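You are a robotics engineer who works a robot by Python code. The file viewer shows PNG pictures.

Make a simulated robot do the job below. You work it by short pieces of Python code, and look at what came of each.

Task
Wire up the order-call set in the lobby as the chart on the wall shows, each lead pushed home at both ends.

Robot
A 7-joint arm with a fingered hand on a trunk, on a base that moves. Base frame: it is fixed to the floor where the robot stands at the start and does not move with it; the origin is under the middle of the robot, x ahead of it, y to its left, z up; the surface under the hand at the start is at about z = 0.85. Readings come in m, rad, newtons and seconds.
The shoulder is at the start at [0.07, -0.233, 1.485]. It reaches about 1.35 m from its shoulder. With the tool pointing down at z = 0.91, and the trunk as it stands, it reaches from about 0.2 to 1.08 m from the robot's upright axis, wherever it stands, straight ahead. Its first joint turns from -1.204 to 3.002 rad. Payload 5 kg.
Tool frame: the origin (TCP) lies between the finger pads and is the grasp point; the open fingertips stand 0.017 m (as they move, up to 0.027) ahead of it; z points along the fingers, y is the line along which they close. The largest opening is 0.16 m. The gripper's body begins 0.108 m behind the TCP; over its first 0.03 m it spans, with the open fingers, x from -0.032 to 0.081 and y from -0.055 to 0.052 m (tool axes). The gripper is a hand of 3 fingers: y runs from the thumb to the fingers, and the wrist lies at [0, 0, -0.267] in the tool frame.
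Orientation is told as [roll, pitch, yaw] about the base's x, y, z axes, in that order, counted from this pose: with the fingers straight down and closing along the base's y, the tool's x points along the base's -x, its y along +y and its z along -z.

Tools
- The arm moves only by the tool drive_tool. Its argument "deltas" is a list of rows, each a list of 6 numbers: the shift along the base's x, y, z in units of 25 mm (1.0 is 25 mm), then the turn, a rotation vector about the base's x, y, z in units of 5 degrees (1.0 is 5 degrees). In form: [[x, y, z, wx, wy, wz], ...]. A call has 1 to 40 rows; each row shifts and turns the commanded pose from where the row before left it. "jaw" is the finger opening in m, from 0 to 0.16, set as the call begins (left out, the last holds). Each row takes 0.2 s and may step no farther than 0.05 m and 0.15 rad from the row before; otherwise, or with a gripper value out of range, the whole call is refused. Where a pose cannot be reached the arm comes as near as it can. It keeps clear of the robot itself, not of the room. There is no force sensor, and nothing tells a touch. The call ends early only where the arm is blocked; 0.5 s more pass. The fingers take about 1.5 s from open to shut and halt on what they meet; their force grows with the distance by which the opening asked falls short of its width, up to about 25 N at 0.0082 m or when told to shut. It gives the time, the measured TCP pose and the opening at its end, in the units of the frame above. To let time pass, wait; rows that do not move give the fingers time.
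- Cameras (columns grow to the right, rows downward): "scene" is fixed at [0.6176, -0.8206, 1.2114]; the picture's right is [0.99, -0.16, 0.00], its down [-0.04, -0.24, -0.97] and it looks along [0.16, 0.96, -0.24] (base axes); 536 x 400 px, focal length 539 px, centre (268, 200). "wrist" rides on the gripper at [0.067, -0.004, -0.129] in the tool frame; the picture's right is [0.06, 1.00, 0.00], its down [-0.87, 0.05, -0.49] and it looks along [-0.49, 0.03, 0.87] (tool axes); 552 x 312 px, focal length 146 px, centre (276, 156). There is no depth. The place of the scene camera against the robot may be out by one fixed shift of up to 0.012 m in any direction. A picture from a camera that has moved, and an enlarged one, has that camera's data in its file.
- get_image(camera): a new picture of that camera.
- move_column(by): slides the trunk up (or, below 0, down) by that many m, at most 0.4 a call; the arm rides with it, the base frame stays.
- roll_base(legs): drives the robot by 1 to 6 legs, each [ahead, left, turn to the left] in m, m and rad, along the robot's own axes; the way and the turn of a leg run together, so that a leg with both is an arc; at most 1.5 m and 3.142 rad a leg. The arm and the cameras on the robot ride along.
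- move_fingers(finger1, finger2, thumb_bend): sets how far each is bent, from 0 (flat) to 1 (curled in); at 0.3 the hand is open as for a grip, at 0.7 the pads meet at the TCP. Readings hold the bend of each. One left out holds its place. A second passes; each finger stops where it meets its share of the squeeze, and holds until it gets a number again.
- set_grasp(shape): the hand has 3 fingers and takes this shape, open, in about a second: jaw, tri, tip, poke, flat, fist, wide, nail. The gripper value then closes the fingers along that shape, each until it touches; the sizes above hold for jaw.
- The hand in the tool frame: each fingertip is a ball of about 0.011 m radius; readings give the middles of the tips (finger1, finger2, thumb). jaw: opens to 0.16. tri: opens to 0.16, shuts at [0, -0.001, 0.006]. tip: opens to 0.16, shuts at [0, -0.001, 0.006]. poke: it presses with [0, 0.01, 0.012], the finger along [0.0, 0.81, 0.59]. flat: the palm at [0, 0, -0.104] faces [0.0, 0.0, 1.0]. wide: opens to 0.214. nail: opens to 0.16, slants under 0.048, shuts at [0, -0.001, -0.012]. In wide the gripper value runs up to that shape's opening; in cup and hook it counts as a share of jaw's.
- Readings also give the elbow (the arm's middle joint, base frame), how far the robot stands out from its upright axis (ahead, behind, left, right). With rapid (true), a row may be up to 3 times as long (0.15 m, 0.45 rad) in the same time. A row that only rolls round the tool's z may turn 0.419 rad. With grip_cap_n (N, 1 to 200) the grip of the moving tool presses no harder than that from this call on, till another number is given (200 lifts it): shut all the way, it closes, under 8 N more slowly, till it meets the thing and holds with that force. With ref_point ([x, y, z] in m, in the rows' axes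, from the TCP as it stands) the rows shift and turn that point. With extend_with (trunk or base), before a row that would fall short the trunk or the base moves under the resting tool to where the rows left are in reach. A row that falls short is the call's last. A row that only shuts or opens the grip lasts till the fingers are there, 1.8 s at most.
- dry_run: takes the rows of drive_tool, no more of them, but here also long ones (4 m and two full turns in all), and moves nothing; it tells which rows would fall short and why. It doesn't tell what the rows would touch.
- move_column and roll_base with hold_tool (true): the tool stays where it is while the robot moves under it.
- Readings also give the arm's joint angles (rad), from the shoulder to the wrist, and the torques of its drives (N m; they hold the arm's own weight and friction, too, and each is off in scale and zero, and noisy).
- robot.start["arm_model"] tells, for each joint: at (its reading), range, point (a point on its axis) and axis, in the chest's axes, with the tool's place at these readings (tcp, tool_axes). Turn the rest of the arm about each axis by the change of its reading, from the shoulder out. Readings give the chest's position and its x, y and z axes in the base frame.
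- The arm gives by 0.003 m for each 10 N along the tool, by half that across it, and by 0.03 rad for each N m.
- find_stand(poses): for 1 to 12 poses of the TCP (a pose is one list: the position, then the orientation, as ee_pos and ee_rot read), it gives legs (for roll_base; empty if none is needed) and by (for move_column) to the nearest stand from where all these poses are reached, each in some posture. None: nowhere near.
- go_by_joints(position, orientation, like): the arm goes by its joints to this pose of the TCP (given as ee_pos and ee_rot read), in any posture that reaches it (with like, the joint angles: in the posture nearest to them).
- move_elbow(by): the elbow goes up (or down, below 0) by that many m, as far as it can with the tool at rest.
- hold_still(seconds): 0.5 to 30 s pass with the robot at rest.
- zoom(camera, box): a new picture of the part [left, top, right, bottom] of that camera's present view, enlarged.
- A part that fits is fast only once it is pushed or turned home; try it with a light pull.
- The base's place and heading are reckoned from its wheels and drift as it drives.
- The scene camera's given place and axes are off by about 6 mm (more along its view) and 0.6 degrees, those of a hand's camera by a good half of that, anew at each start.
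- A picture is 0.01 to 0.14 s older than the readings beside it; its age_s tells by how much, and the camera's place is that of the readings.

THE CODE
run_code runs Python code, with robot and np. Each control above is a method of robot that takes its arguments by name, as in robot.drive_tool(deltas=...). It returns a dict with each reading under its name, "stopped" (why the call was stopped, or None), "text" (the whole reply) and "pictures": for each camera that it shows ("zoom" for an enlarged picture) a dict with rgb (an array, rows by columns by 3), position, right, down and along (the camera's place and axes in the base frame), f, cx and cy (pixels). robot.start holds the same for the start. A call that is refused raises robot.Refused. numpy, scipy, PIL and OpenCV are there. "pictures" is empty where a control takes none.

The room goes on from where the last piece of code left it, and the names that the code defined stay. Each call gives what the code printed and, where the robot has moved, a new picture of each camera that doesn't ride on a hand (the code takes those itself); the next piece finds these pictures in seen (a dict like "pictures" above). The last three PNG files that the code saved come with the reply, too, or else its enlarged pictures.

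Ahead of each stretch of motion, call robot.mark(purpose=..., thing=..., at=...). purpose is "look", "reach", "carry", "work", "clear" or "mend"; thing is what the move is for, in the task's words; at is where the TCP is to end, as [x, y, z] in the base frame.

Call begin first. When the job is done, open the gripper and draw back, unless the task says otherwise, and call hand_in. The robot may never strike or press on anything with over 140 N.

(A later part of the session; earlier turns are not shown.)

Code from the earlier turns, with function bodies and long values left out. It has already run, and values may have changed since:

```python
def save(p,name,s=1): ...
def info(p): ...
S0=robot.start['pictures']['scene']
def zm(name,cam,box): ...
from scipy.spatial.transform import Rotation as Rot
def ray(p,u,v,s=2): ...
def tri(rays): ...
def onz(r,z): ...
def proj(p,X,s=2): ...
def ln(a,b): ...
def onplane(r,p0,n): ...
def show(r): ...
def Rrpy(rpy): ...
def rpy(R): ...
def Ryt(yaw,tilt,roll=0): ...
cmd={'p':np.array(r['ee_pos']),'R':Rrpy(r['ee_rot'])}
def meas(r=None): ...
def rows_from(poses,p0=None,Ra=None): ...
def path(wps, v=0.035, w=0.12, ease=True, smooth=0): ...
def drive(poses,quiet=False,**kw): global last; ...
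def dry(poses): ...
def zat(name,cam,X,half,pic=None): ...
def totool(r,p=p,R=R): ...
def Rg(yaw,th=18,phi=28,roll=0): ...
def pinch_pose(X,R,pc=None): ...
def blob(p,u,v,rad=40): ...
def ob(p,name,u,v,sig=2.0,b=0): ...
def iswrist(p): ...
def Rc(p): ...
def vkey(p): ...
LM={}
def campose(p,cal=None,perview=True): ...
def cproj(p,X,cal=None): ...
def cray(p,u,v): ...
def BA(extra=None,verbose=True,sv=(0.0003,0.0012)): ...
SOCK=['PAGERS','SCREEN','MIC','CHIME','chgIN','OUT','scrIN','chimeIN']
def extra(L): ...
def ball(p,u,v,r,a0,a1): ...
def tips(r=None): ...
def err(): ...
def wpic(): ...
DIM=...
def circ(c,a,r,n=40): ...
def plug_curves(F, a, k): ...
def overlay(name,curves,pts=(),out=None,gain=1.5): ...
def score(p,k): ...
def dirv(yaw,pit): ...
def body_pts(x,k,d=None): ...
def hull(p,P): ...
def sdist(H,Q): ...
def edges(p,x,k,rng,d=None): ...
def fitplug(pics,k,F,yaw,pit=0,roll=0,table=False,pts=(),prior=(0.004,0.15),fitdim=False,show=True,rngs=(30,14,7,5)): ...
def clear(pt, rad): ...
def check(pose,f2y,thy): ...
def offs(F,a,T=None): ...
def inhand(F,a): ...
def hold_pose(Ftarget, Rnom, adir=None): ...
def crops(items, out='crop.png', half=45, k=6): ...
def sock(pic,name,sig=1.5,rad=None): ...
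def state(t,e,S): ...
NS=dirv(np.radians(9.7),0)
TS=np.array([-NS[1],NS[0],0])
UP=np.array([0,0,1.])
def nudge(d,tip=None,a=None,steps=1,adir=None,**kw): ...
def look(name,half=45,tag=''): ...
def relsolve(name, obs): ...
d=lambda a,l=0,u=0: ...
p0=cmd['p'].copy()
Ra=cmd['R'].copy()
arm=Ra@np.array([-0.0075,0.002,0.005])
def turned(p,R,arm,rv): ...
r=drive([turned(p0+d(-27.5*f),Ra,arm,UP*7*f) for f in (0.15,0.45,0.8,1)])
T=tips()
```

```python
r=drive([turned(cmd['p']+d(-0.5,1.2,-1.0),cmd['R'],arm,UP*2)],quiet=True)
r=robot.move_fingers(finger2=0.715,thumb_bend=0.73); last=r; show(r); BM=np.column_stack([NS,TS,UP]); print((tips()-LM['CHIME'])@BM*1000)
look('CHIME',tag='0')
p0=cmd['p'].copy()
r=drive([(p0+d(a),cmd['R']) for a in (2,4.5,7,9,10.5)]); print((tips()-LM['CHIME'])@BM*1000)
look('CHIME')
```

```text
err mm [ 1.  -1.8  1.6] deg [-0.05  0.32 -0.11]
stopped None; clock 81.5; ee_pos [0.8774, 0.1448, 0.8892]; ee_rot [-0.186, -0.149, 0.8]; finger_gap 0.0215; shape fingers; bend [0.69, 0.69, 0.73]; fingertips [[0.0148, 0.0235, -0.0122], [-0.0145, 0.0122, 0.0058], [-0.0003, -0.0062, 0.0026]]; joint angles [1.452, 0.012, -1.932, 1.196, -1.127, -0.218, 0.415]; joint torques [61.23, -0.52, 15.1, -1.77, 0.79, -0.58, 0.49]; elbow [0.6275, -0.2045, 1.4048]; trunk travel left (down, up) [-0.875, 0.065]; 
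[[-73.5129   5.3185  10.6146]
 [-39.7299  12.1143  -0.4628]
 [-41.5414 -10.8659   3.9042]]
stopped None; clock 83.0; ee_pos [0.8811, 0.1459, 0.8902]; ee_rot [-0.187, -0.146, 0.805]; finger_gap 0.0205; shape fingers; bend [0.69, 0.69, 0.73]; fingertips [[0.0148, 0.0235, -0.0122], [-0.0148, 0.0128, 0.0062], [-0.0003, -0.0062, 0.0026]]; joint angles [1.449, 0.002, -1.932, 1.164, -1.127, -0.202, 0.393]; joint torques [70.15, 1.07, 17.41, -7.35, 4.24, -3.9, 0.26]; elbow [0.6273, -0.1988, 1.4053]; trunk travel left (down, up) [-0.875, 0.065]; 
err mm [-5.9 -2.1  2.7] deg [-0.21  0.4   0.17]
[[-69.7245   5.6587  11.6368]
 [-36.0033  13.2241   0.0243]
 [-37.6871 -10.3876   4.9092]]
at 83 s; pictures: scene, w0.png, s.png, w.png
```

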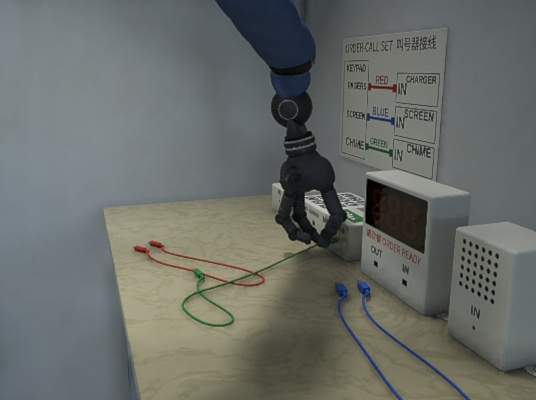

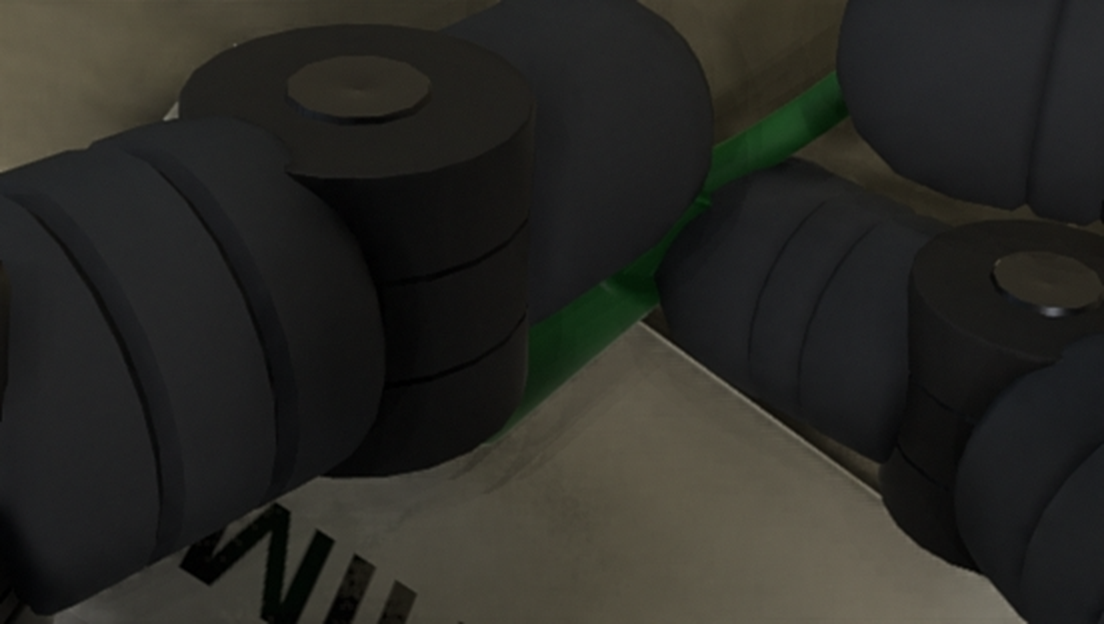

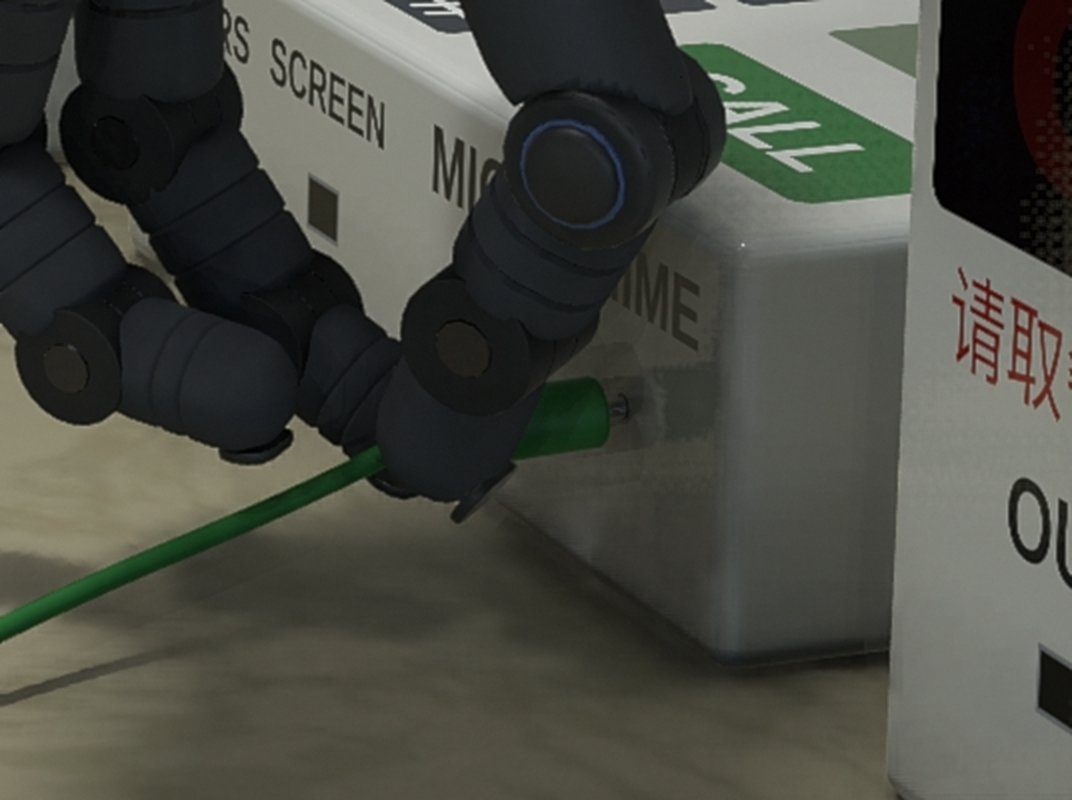

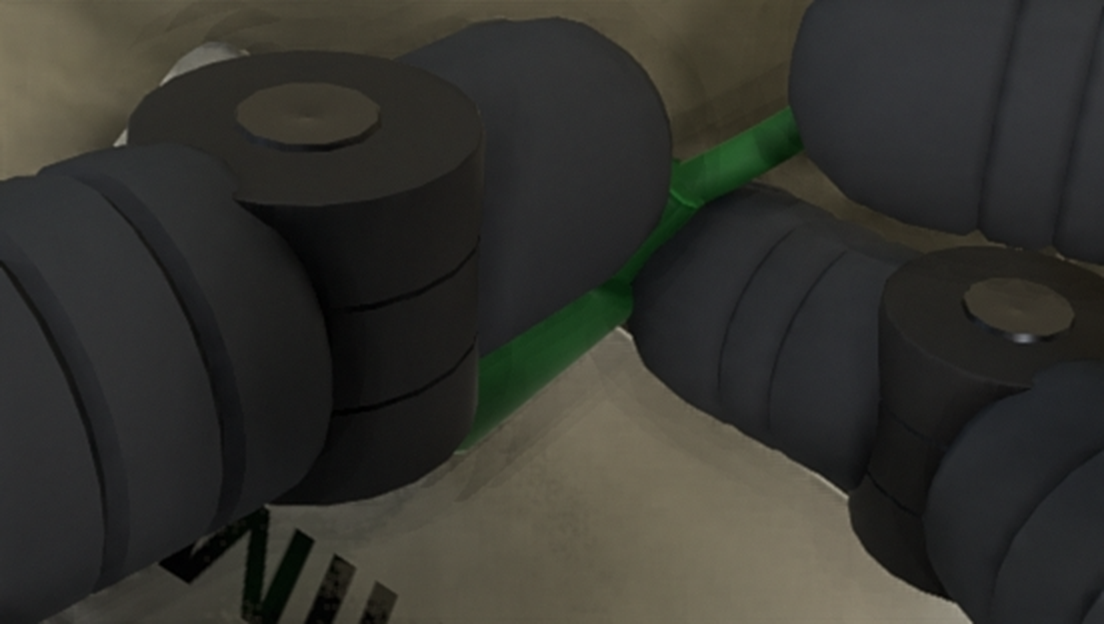

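```python
S=LM['CHIME']
def axis_curves(S,k,gap):
    d_=DIM[k]; F=S-NS*gap; return [circ(F,NS,d_['r']),circ(F-NS*d_['L'],NS,d_['r']),np.array([S,F-NS*(d_['L']+d_['boot'])]),circ(F-NS*(d_['L']+d_['boot']),NS,0.0028),circ(S,NS,0.0027)]
overlay('s',axis_curves(S,'g',0.0043),gain=2); overlay('w',axis_curves(S,'g',0.0043),gain=2)
crops([('s',590,412,[])],half=80,k=6)
```

```text
at 83 s; pictures: s_o.png, w_o.png, crop.png
```

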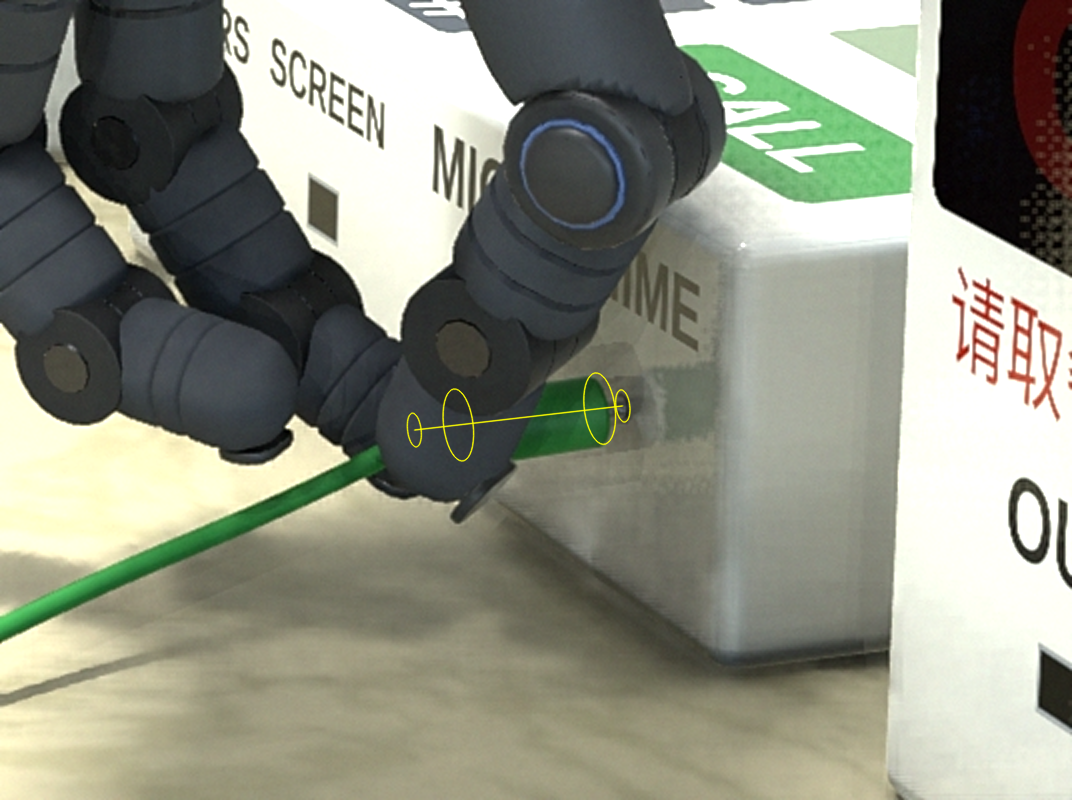

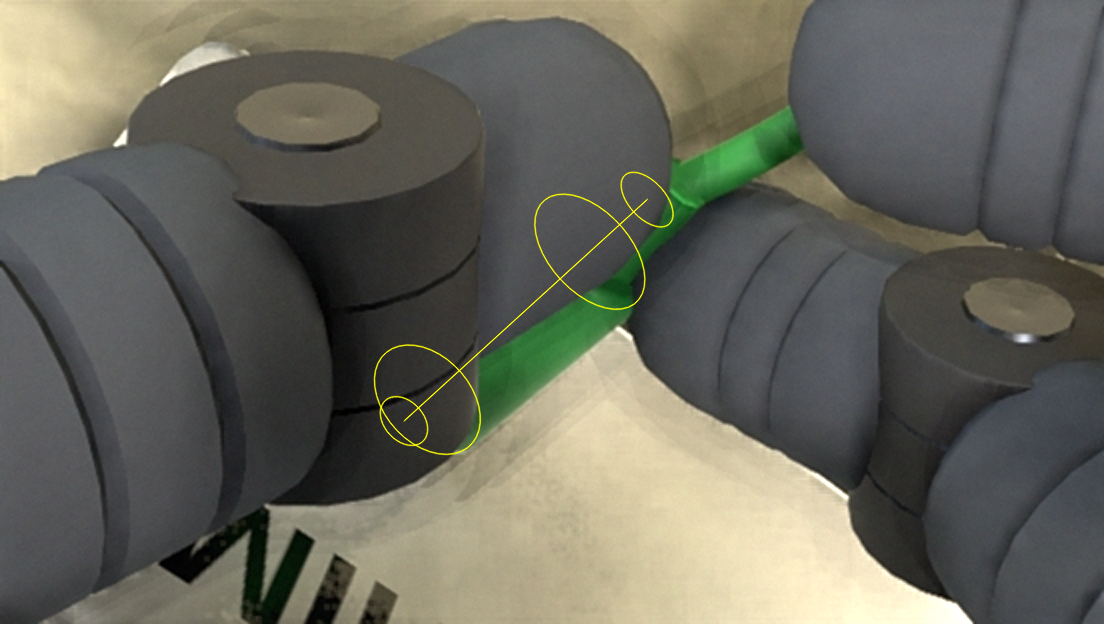

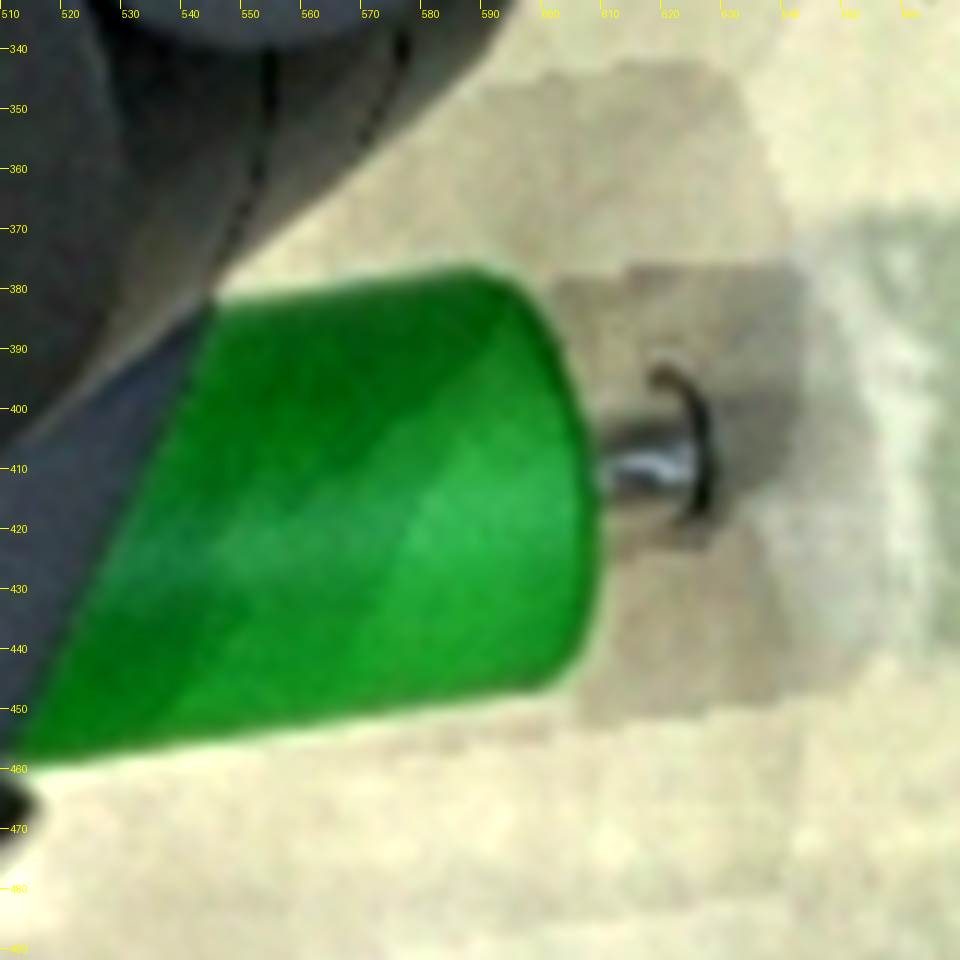

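```python
p0=cmd['p'].copy()
r=drive([(p0+d(a,0,u),cmd['R']) for a,u in ((0,1),(0.5,1.8),(1.5,2.0),(2.5,2.0))]); print((tips()-S)@BM*1000)
look('CHIME'); overlay('s',axis_curves(S,'g',0.0),gain=2); crops([('s',590,412,[])],half=80,k=6)
```

```text
stopped None; clock 84.1; ee_pos [0.886, 0.1473, 0.8912]; ee_rot [-0.182, -0.152, 0.805]; finger_gap 0.024; shape fingers; bend [0.69, 0.7, 0.7]; fingertips [[0.0148, 0.0235, -0.0122], [-0.0147, 0.0111, 0.0057], [0.0003, -0.0085, 0.0041]]; joint angles [1.45, 0.005, -1.93, 1.162, -1.121, -0.201, 0.386]; joint torques [69.38, 1.77, 17.52, -6.03, 3.97, -3.33, 0.3]; elbow [0.6265, -0.2016, 1.403]; trunk travel left (down, up) [-0.875, 0.065]; 
err mm [-3.5 -1.1  1.7] deg [0.23 0.37 0.21]
[[-64.6771   6.1517  12.6675]
 [-30.1776  12.4262   1.9513]
 [-31.459  -12.1153   4.7421]]
at 84 s; pictures: scene, w.png, s_o.png, crop.png
```

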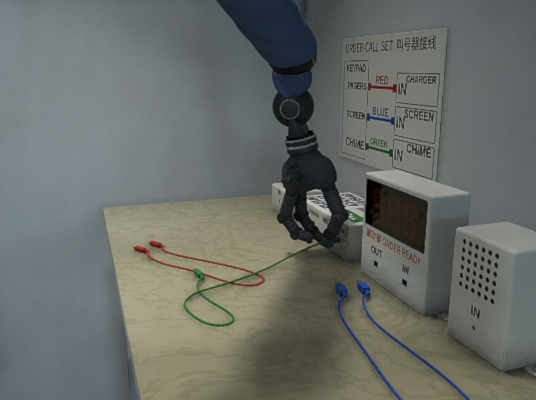

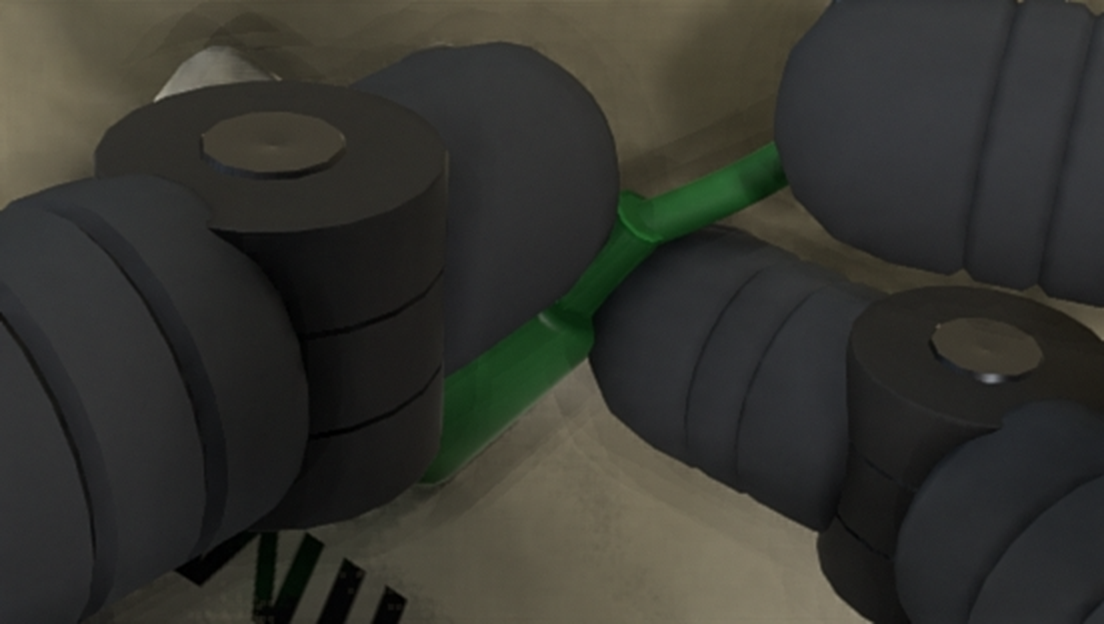

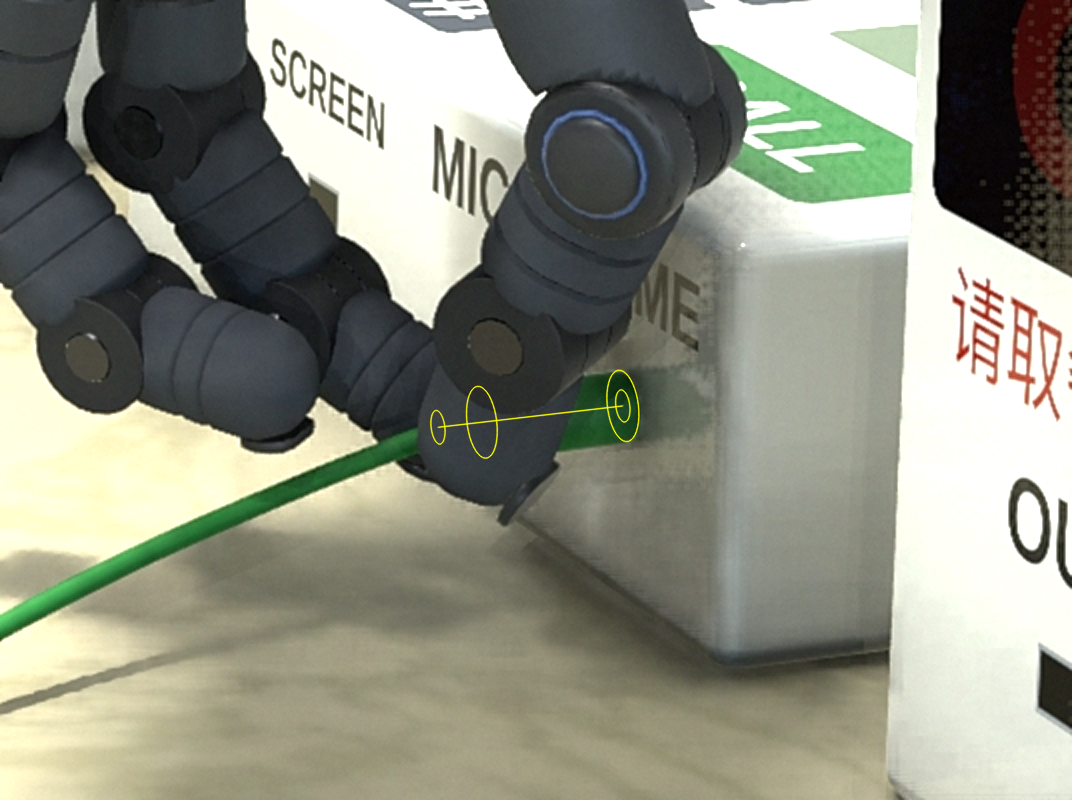

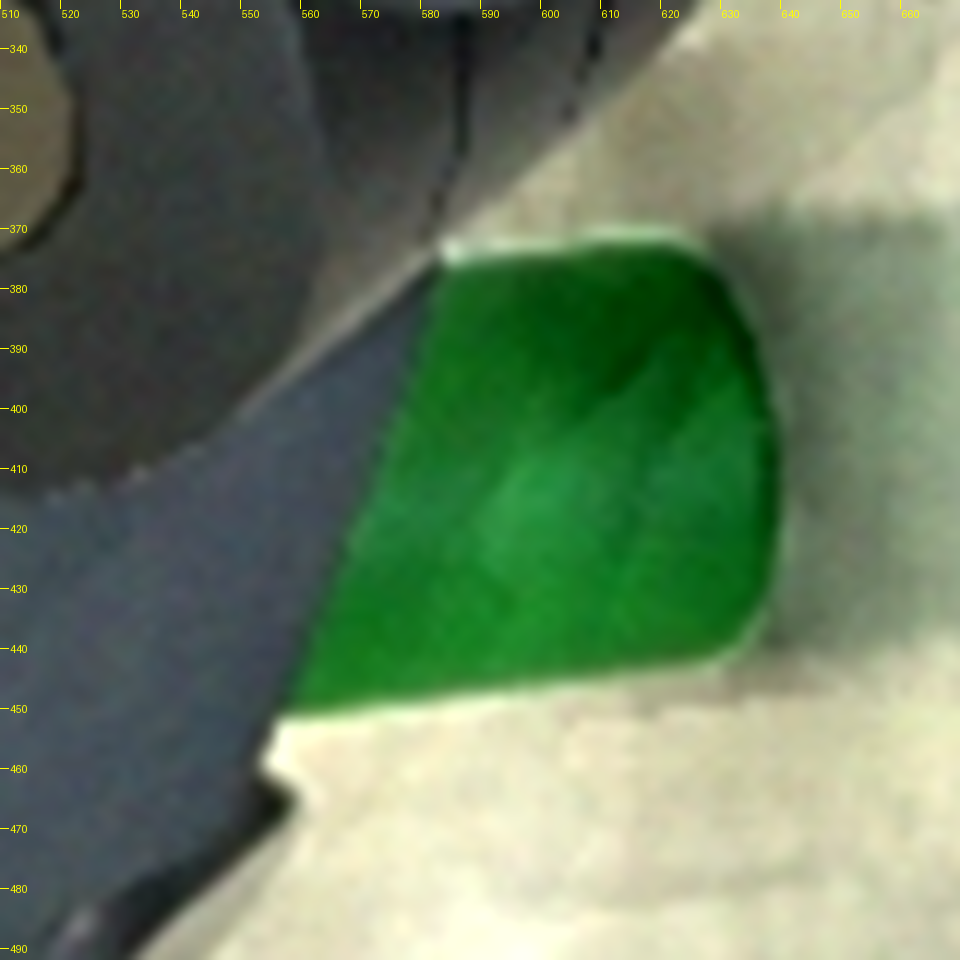

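```python
p0=cmd['p'].copy()
r=drive([(p0+d(a),cmd['R']) for a in (-3,-5.5,-7)]); print((tips()-S)@BM*1000)
look('CHIME',tag='0')
robot.mark(purpose='clear',thing='green lead',at=[0.83,0.14,0.95])
r=robot.move_fingers(finger2=0.655,thumb_bend=0.66); last=r; show(r)
p0=cmd['p'].copy()
r=drive([(p0+d(a,0,u),cmd['R']) for a,u in ((-4,6),(-12,20),(-28,42),(-45,60),(-52,66))])
look('CHIME'); overlay('s',axis_curves(S,'g',0.0),gain=2); overlay('s0',axis_curves(S,'g',0.0),gain=2)
w=wpic(); save(w,'w6.png',2)
```

```text
stopped None; clock 85.1; ee_pos [0.8833, 0.1478, 0.8925]; ee_rot [-0.185, -0.158, 0.809]; finger_gap 0.0159; shape fingers; bend [0.69, 0.7, 0.72]; fingertips [[0.0148, 0.0235, -0.0122], [-0.0151, 0.0108, 0.0073], [0.0003, -0.0018, -0.0034]]; joint angles [1.452, 0.012, -1.929, 1.183, -1.121, -0.215, 0.4]; joint torques [57.35, -1.4, 14.21, -1.0, 0.47, 0.01, 0.47]; elbow [0.6265, -0.2036, 1.4055]; trunk travel left (down, up) [-0.875, 0.065]; 
err mm [0.7 0.6 3. ] deg [0.36 0.01 0.41]
[[-67.328    6.9949  13.7975]
 [-31.921   13.3098   1.8806]
 [-39.5239  -5.3315  12.1328]]
stopped None; clock 86.1; ee_pos [0.883, 0.1476, 0.8907]; ee_rot [-0.187, -0.158, 0.803]; finger_gap 0.0332; shape fingers; bend [0.69, 0.65, 0.65]; fingertips [[0.0148, 0.0235, -0.0122], [-0.0147, 0.0208, 0.0057], [-0.0002, -0.0204, 0.0041]]; joint angles [1.45, 0.012, -1.929, 1.183, -1.121, -0.215, 0.4]; joint torques [60.34, -0.13, 15.29, -1.71, 0.7, -0.48, 0.02]; elbow [0.6231, -0.205, 1.4064]; trunk travel left (down, up) [-0.875, 0.065]; 
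stopped None; clock 87.5; ee_pos [0.8308, 0.1388, 0.9586]; ee_rot [-0.189, -0.16, 0.803]; finger_gap 0.0339; shape fingers; bend [0.69, 0.65, 0.66]; fingertips [[0.0148, 0.0235, -0.0122], [-0.0147, 0.0208, 0.0057], [-0.0002, -0.02, 0.0048]]; joint angles [1.531, 0.08, -1.885, 1.421, -1.213, -0.239, 0.553]; joint torques [58.31, 0.0, 17.49, -1.24, 0.53, -0.39, 0.18]; elbow [0.6329, -0.2419, 1.4484]; trunk travel left (down, up) [-0.875, 0.065]; 
err mm [-0.5  0.3  3.1] deg [ 0.28 -0.24  0.03]
at 88 s; pictures: scene, s_o.png, s0_o.png, w6.png
```

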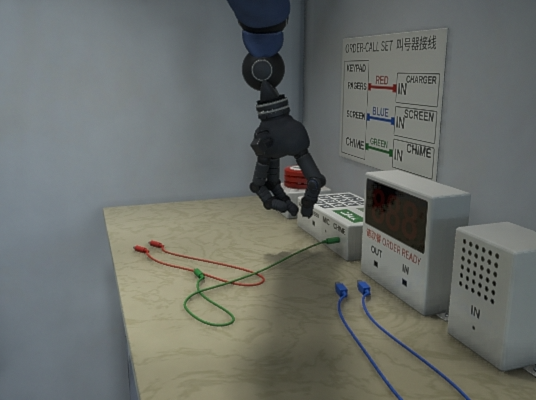

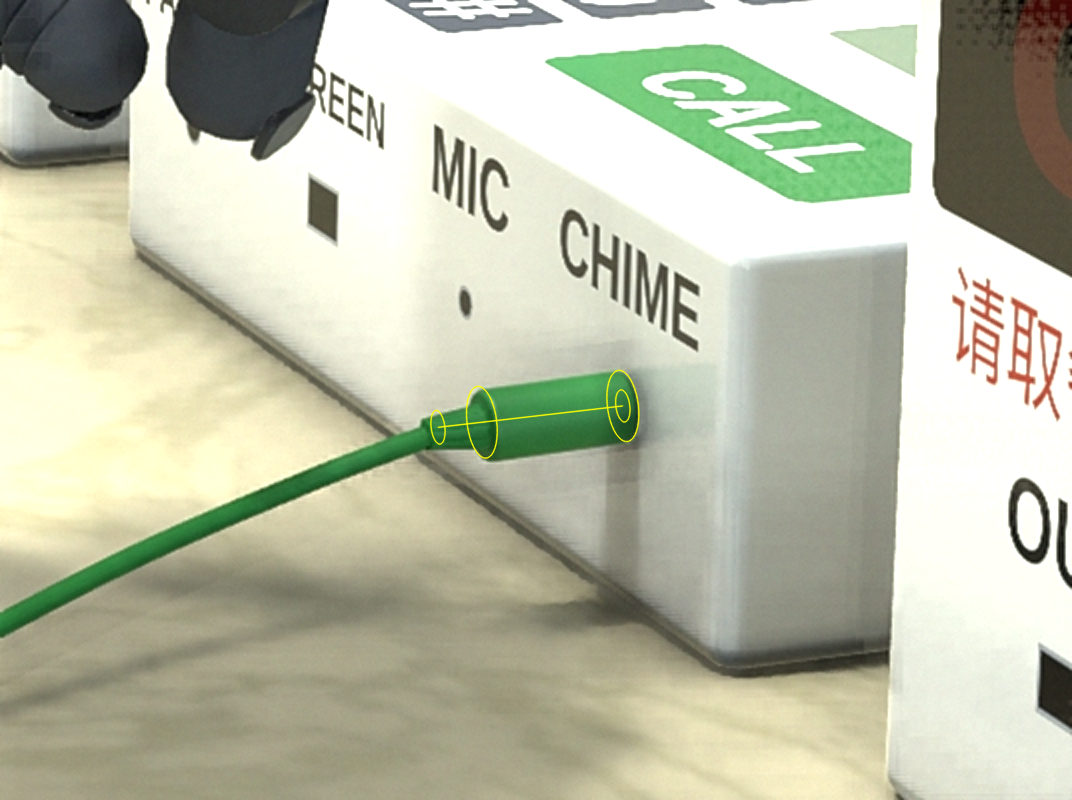

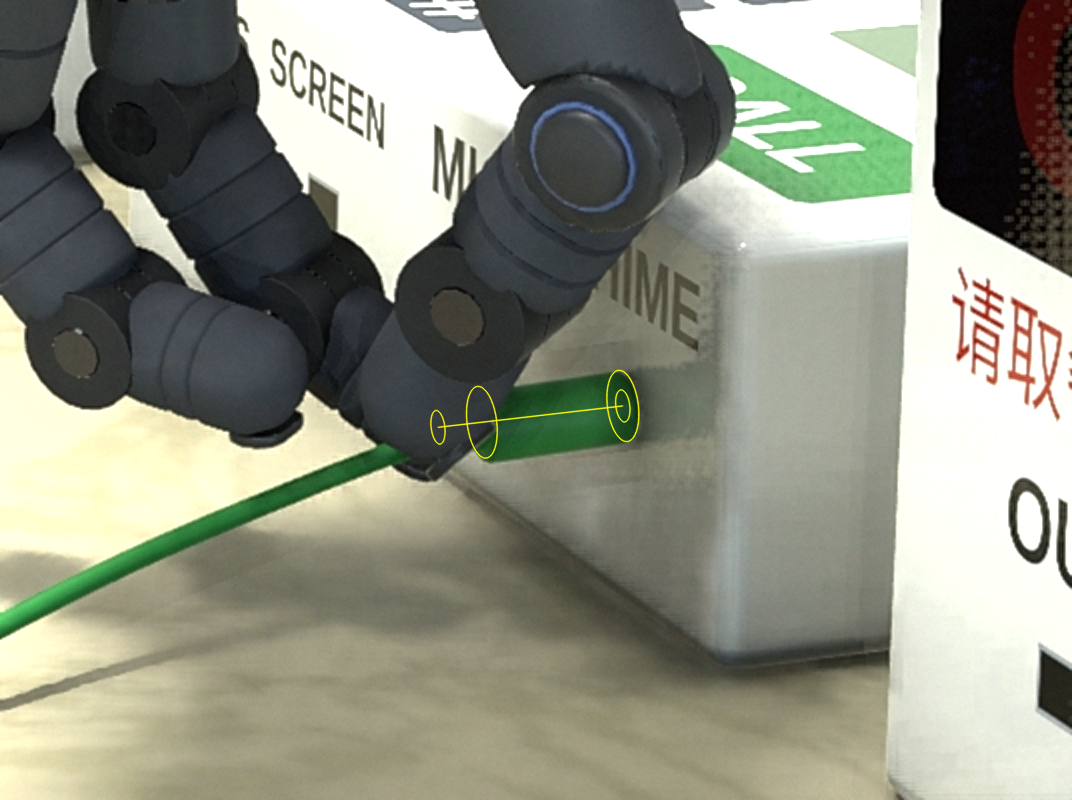

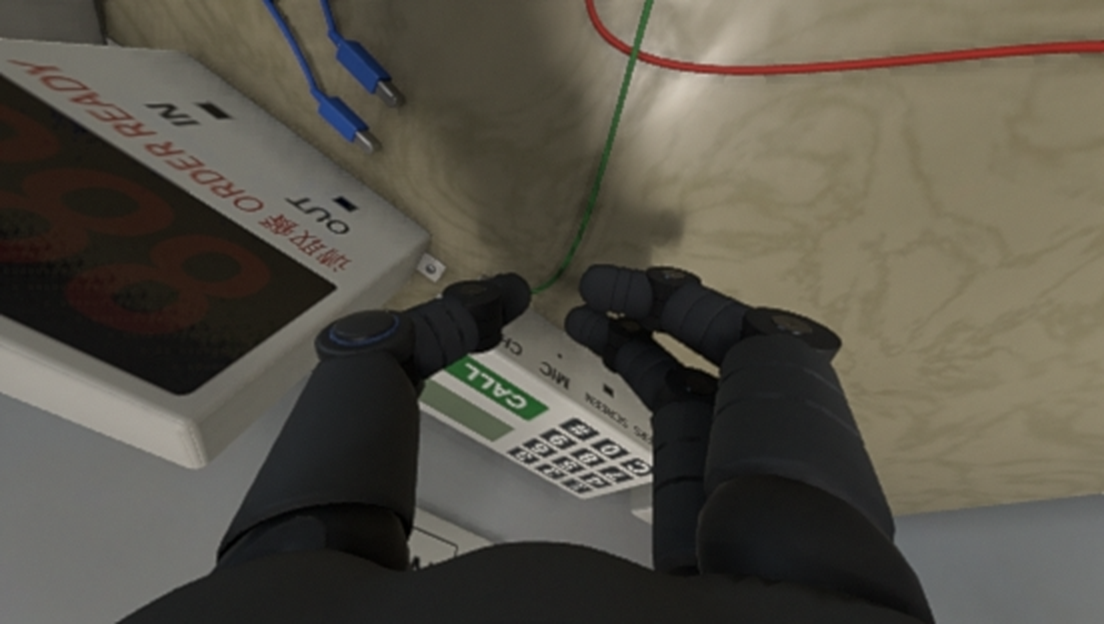

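```python
DIM['g']['boot']=0.0098
W6=w
zm('w6_b','wrist',[135,10,227,85]); zat('w6_s','wrist',LM['SCREEN'],46,w); zm('s_blue2','scene',[325,255,415,322])
def rect(pic,name,corners):
    q=np.array([(onplane(cray(pic,*c),LM[name],NS)-LM[name])@BM*1000 for c in corners]); print(pic,name,np.round(q[:,1:],1).tolist())
rect('w_in','scrIN',[(310,291),(446,281),(594,360),(468,374)]); rect('w_in','scrIN',[(288,287),(450,274),(613,362),(462,380)])
rect('s_blue','scrIN',[(923,400),(977,435),(973,497),(919,461)]); rect('s_key','SCREEN',[(328,303),(356,322),(356,371),(329,351)])
```

```text
w_in scrIN [[-6.5, 4.2], [-6.3, -4.6], [6.4, -4.7], [6.3, 4.0]]
w_in scrIN [[-7.2, 5.0], [-7.3, -5.6], [7.0, -5.7], [7.0, 5.0]]
s_blue scrIN [[6.5, 4.7], [-6.5, 4.6], [-6.5, -4.2], [6.5, -4.2]]
s_key SCREEN [[6.7, 4.7], [-6.2, 4.6], [-6.6, -4.7], [5.8, -4.3]]
at 88 s; pictures: w6_b.png, w6_s.png, s_blue2.png
```

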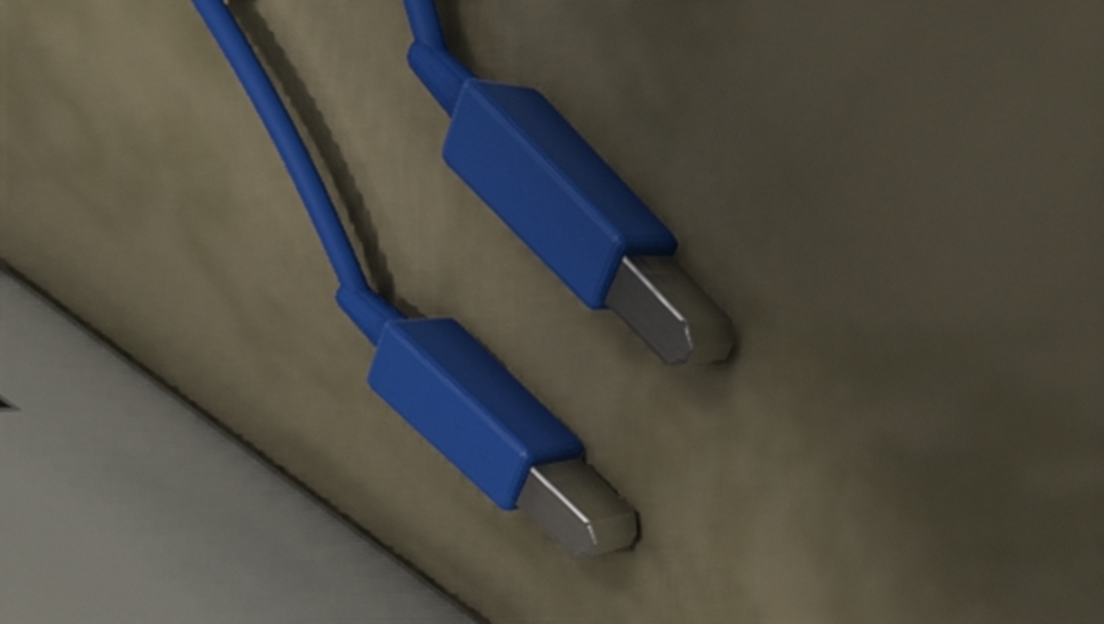

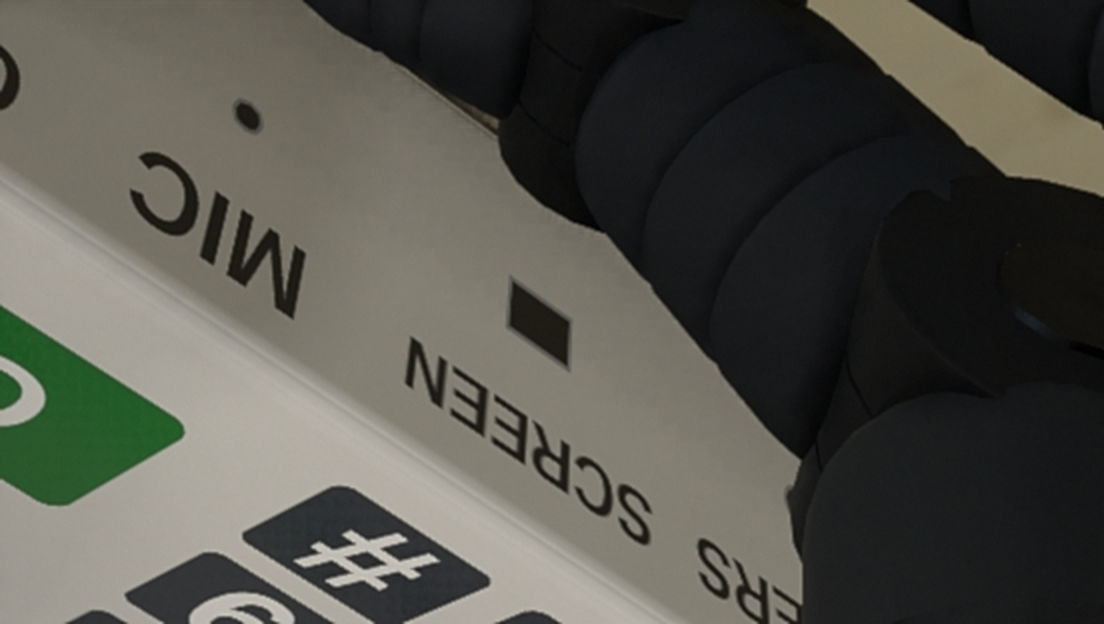

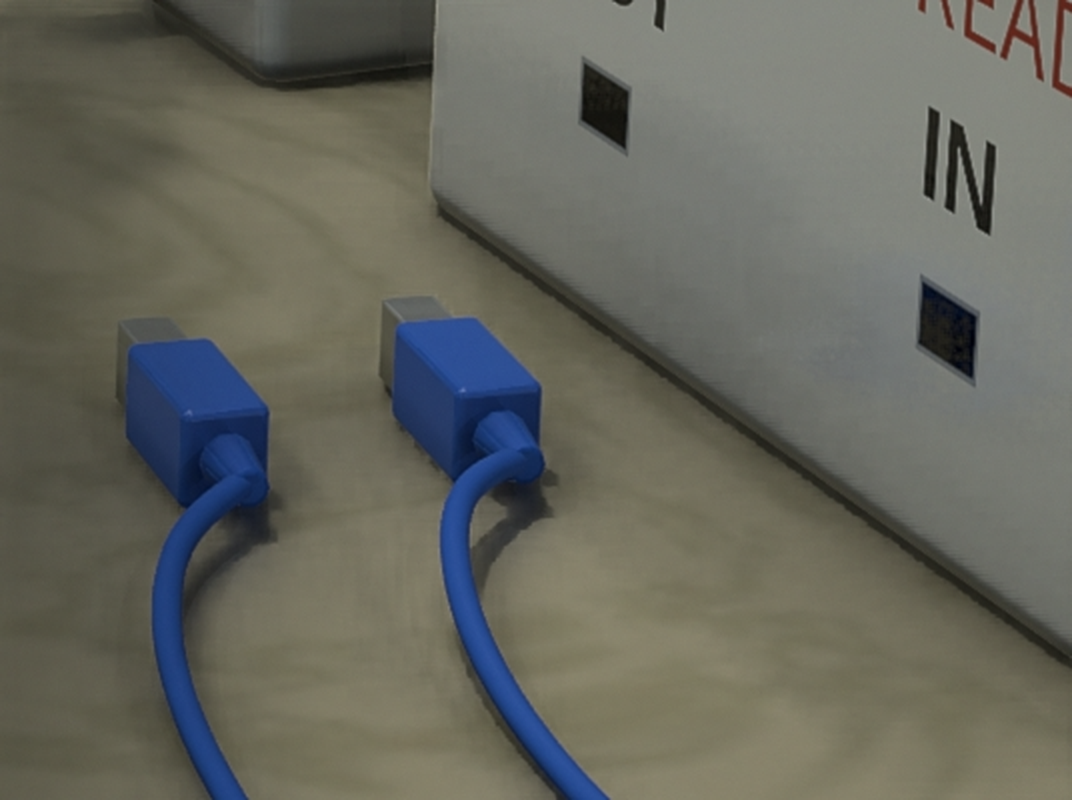

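```python
sock('w6_s','SCREEN',1.0); sock('w6_s','MIC',1.0); sock(W6,'OUT',0.7); sock(W6,'scrIN',0.8)
BA(extra,verbose=False,sv=(0.0007,0.0015))
DIM['b']=dict(pin=0.013,L=0.028,w=0.013,h=0.0145,boot=0.010)
Fb1,ab1,yb1=fitplug(['w_blue','w6_b','s_blue2'],'b',np.array([0.8735,-0.005,0.8575]),92,fitdim=True,prior=(0.006,0.1),show=False)
DIM['b'].update(L=yb1[6],w=yb1[7],h=yb1[8])
Fb2,ab2,yb2=fitplug(['w_blue','w6_b','s_blue2'],'b',np.array([0.9135,-0.003,0.8575]),92,fitdim=True,prior=(0.006,0.1))
```

```text
SCREEN pred 539.6 315.7 found [539.5 323.7]
MIC pred 249.7 108.9 found [247.9 116.5]
OUT pred 347.3 203.0 found [345.5 204.1]
scrIN pred 217.2 110.3 found [214.4 111. ]
cost 25.3 dof 83
wrist mm [ 2.6  -0.32  3.36] +- [0.54 0.65 0.83] deg [-0.09  0.01 -0.1 ] +- [0.09 0.11 0.12]
scene mm [  0.58  -5.56 -13.82] +- [2.46 1.02 2.05] deg [-0.05  0.08  0.16] +- [0.05 0.14 0.11]
F [ 0.8728 -0.0096  0.8559] yaw/pit/roll [91.75 -0.44 -0.35] dims [25.41 12.73 14.62] n [49, 114, 89] rms px [0.52, 0.7, 0.83]
F [ 0.9128 -0.0082  0.8558] yaw/pit/roll [92.18  0.41 -1.45] dims [25.53 12.72 14.83] n [47, 101, 94] rms px [0.21, 0.8, 0.8]
at 88 s; pictures: w_blue_o.png, w6_b_o.png, s_blue2_o.png
```

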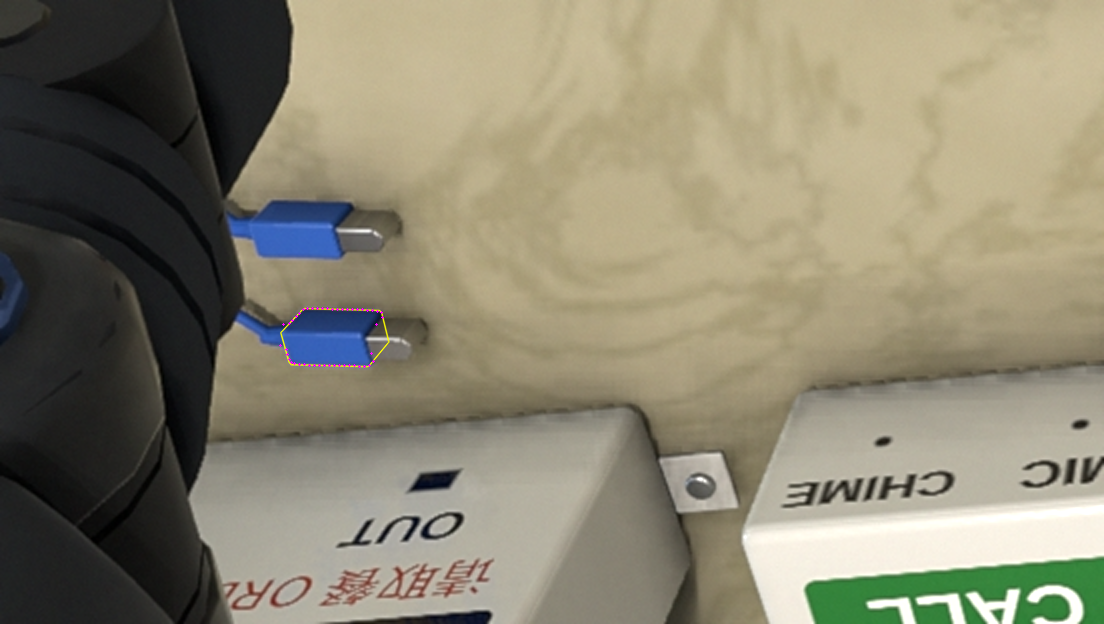

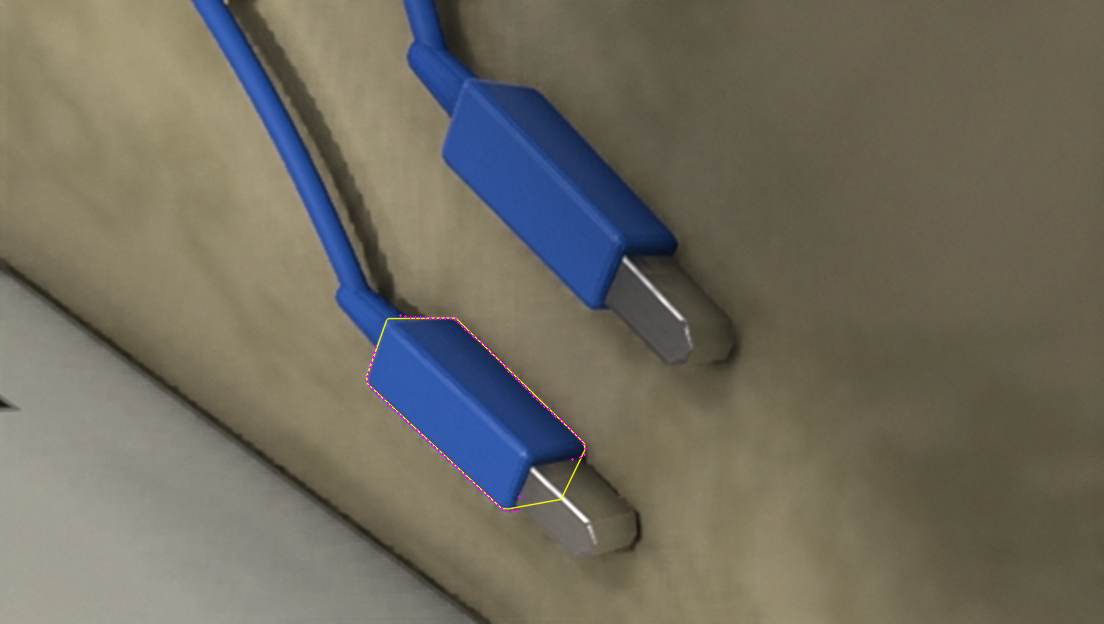

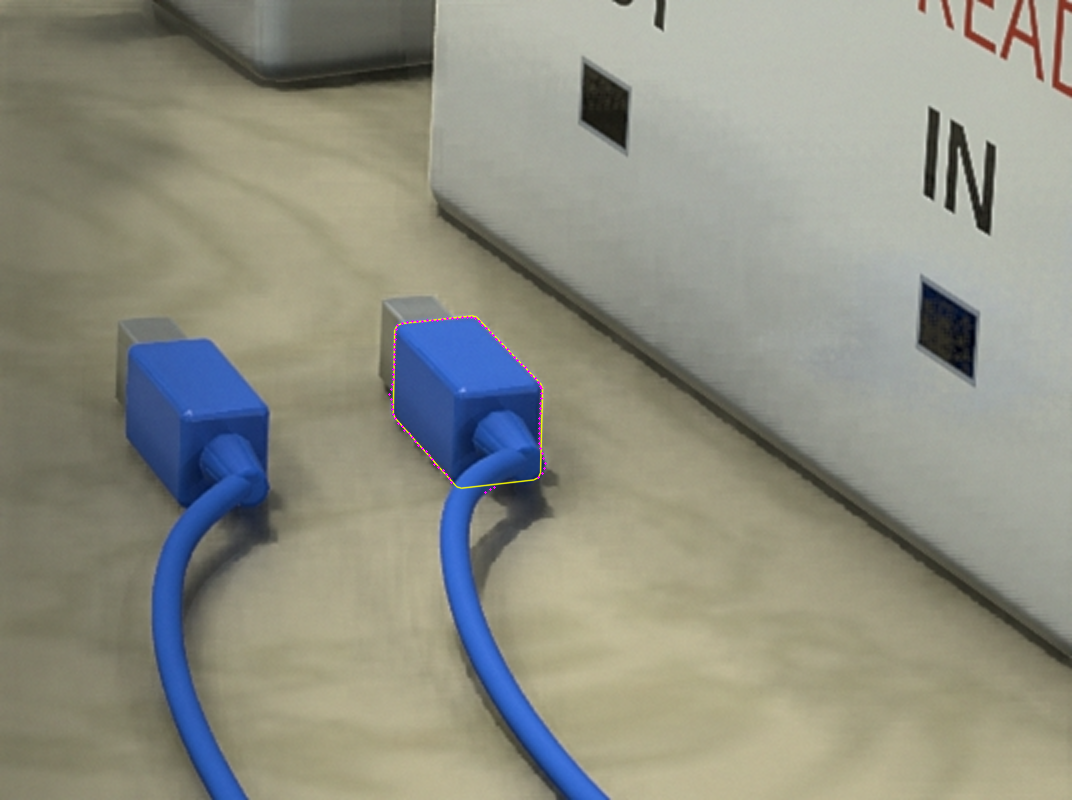

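```python
DIM['b'].update(L=0.0255,w=0.0127,h=0.0147)
def frame(a,roll=0):
    n=np.cross(UP,a); n/=np.linalg.norm(n); u=np.cross(a,n); return n*np.cos(roll)+u*np.sin(roll),u*np.cos(roll)-n*np.sin(roll)
def boxc(F,a,roll,w,h,s0,s1):
    n,u=frame(a,roll); c=[(-1,-1),(1,-1),(1,1),(-1,1),(-1,-1)]
    A=np.array([F+a*s0+n*i*w/2+u*j*h/2 for i,j in c]); B=A+a*(s1-s0); return [A,B]+[np.array([A[i],B[i]]) for i in range(4)]
cv_=boxc(Fb1,ab1,0,0.008,0.012,0,0.014)+boxc(Fb2,ab2,0,0.008,0.012,0,0.014)
overlay('w6_b',cv_); overlay('s_blue2',cv_)
FN=np.mean([LM[k]@NS for k in SOCK]); print('face',FN,{k:round(LM[k]@TS,4) for k in SOCK})
for nm,p,u,v in [('scrTL',S0,732,346),('scrTR',S0,862,398),('chTL',S0,914,456),('chBR',S0,1004,742),('keyR','s_key',750,380),('keyL','s_key',153,30),('chgL','s_chg',207,290),('chgR','s_chg',392,402)]:
    q=onplane(cray(p,u,v),NS*FN,NS); print(nm,round(q@TS,3),round(q[2],3))
```

```text
face 0.935072590895017 {'PAGERS': np.float64(0.187), 'SCREEN': np.float64(0.125), 'MIC': np.float64(0.0628), 'CHIME': np.float64(0.0008), 'chgIN': np.float64(0.3444), 'OUT': np.float64(-0.1433), 'scrIN': np.float64(-0.2333), 'chimeIN': np.float64(-0.3968)}
scrTL -0.096 1.038
scrTR -0.287 1.034
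chTL -0.348 1.008
chBR -0.454 0.854
keyR -0.036 0.921
keyL 0.22 0.921
chgL 0.4 0.916
chgR 0.285 0.916
at 88 s; pictures: w6_b_o.png, s_blue2_o.png
```

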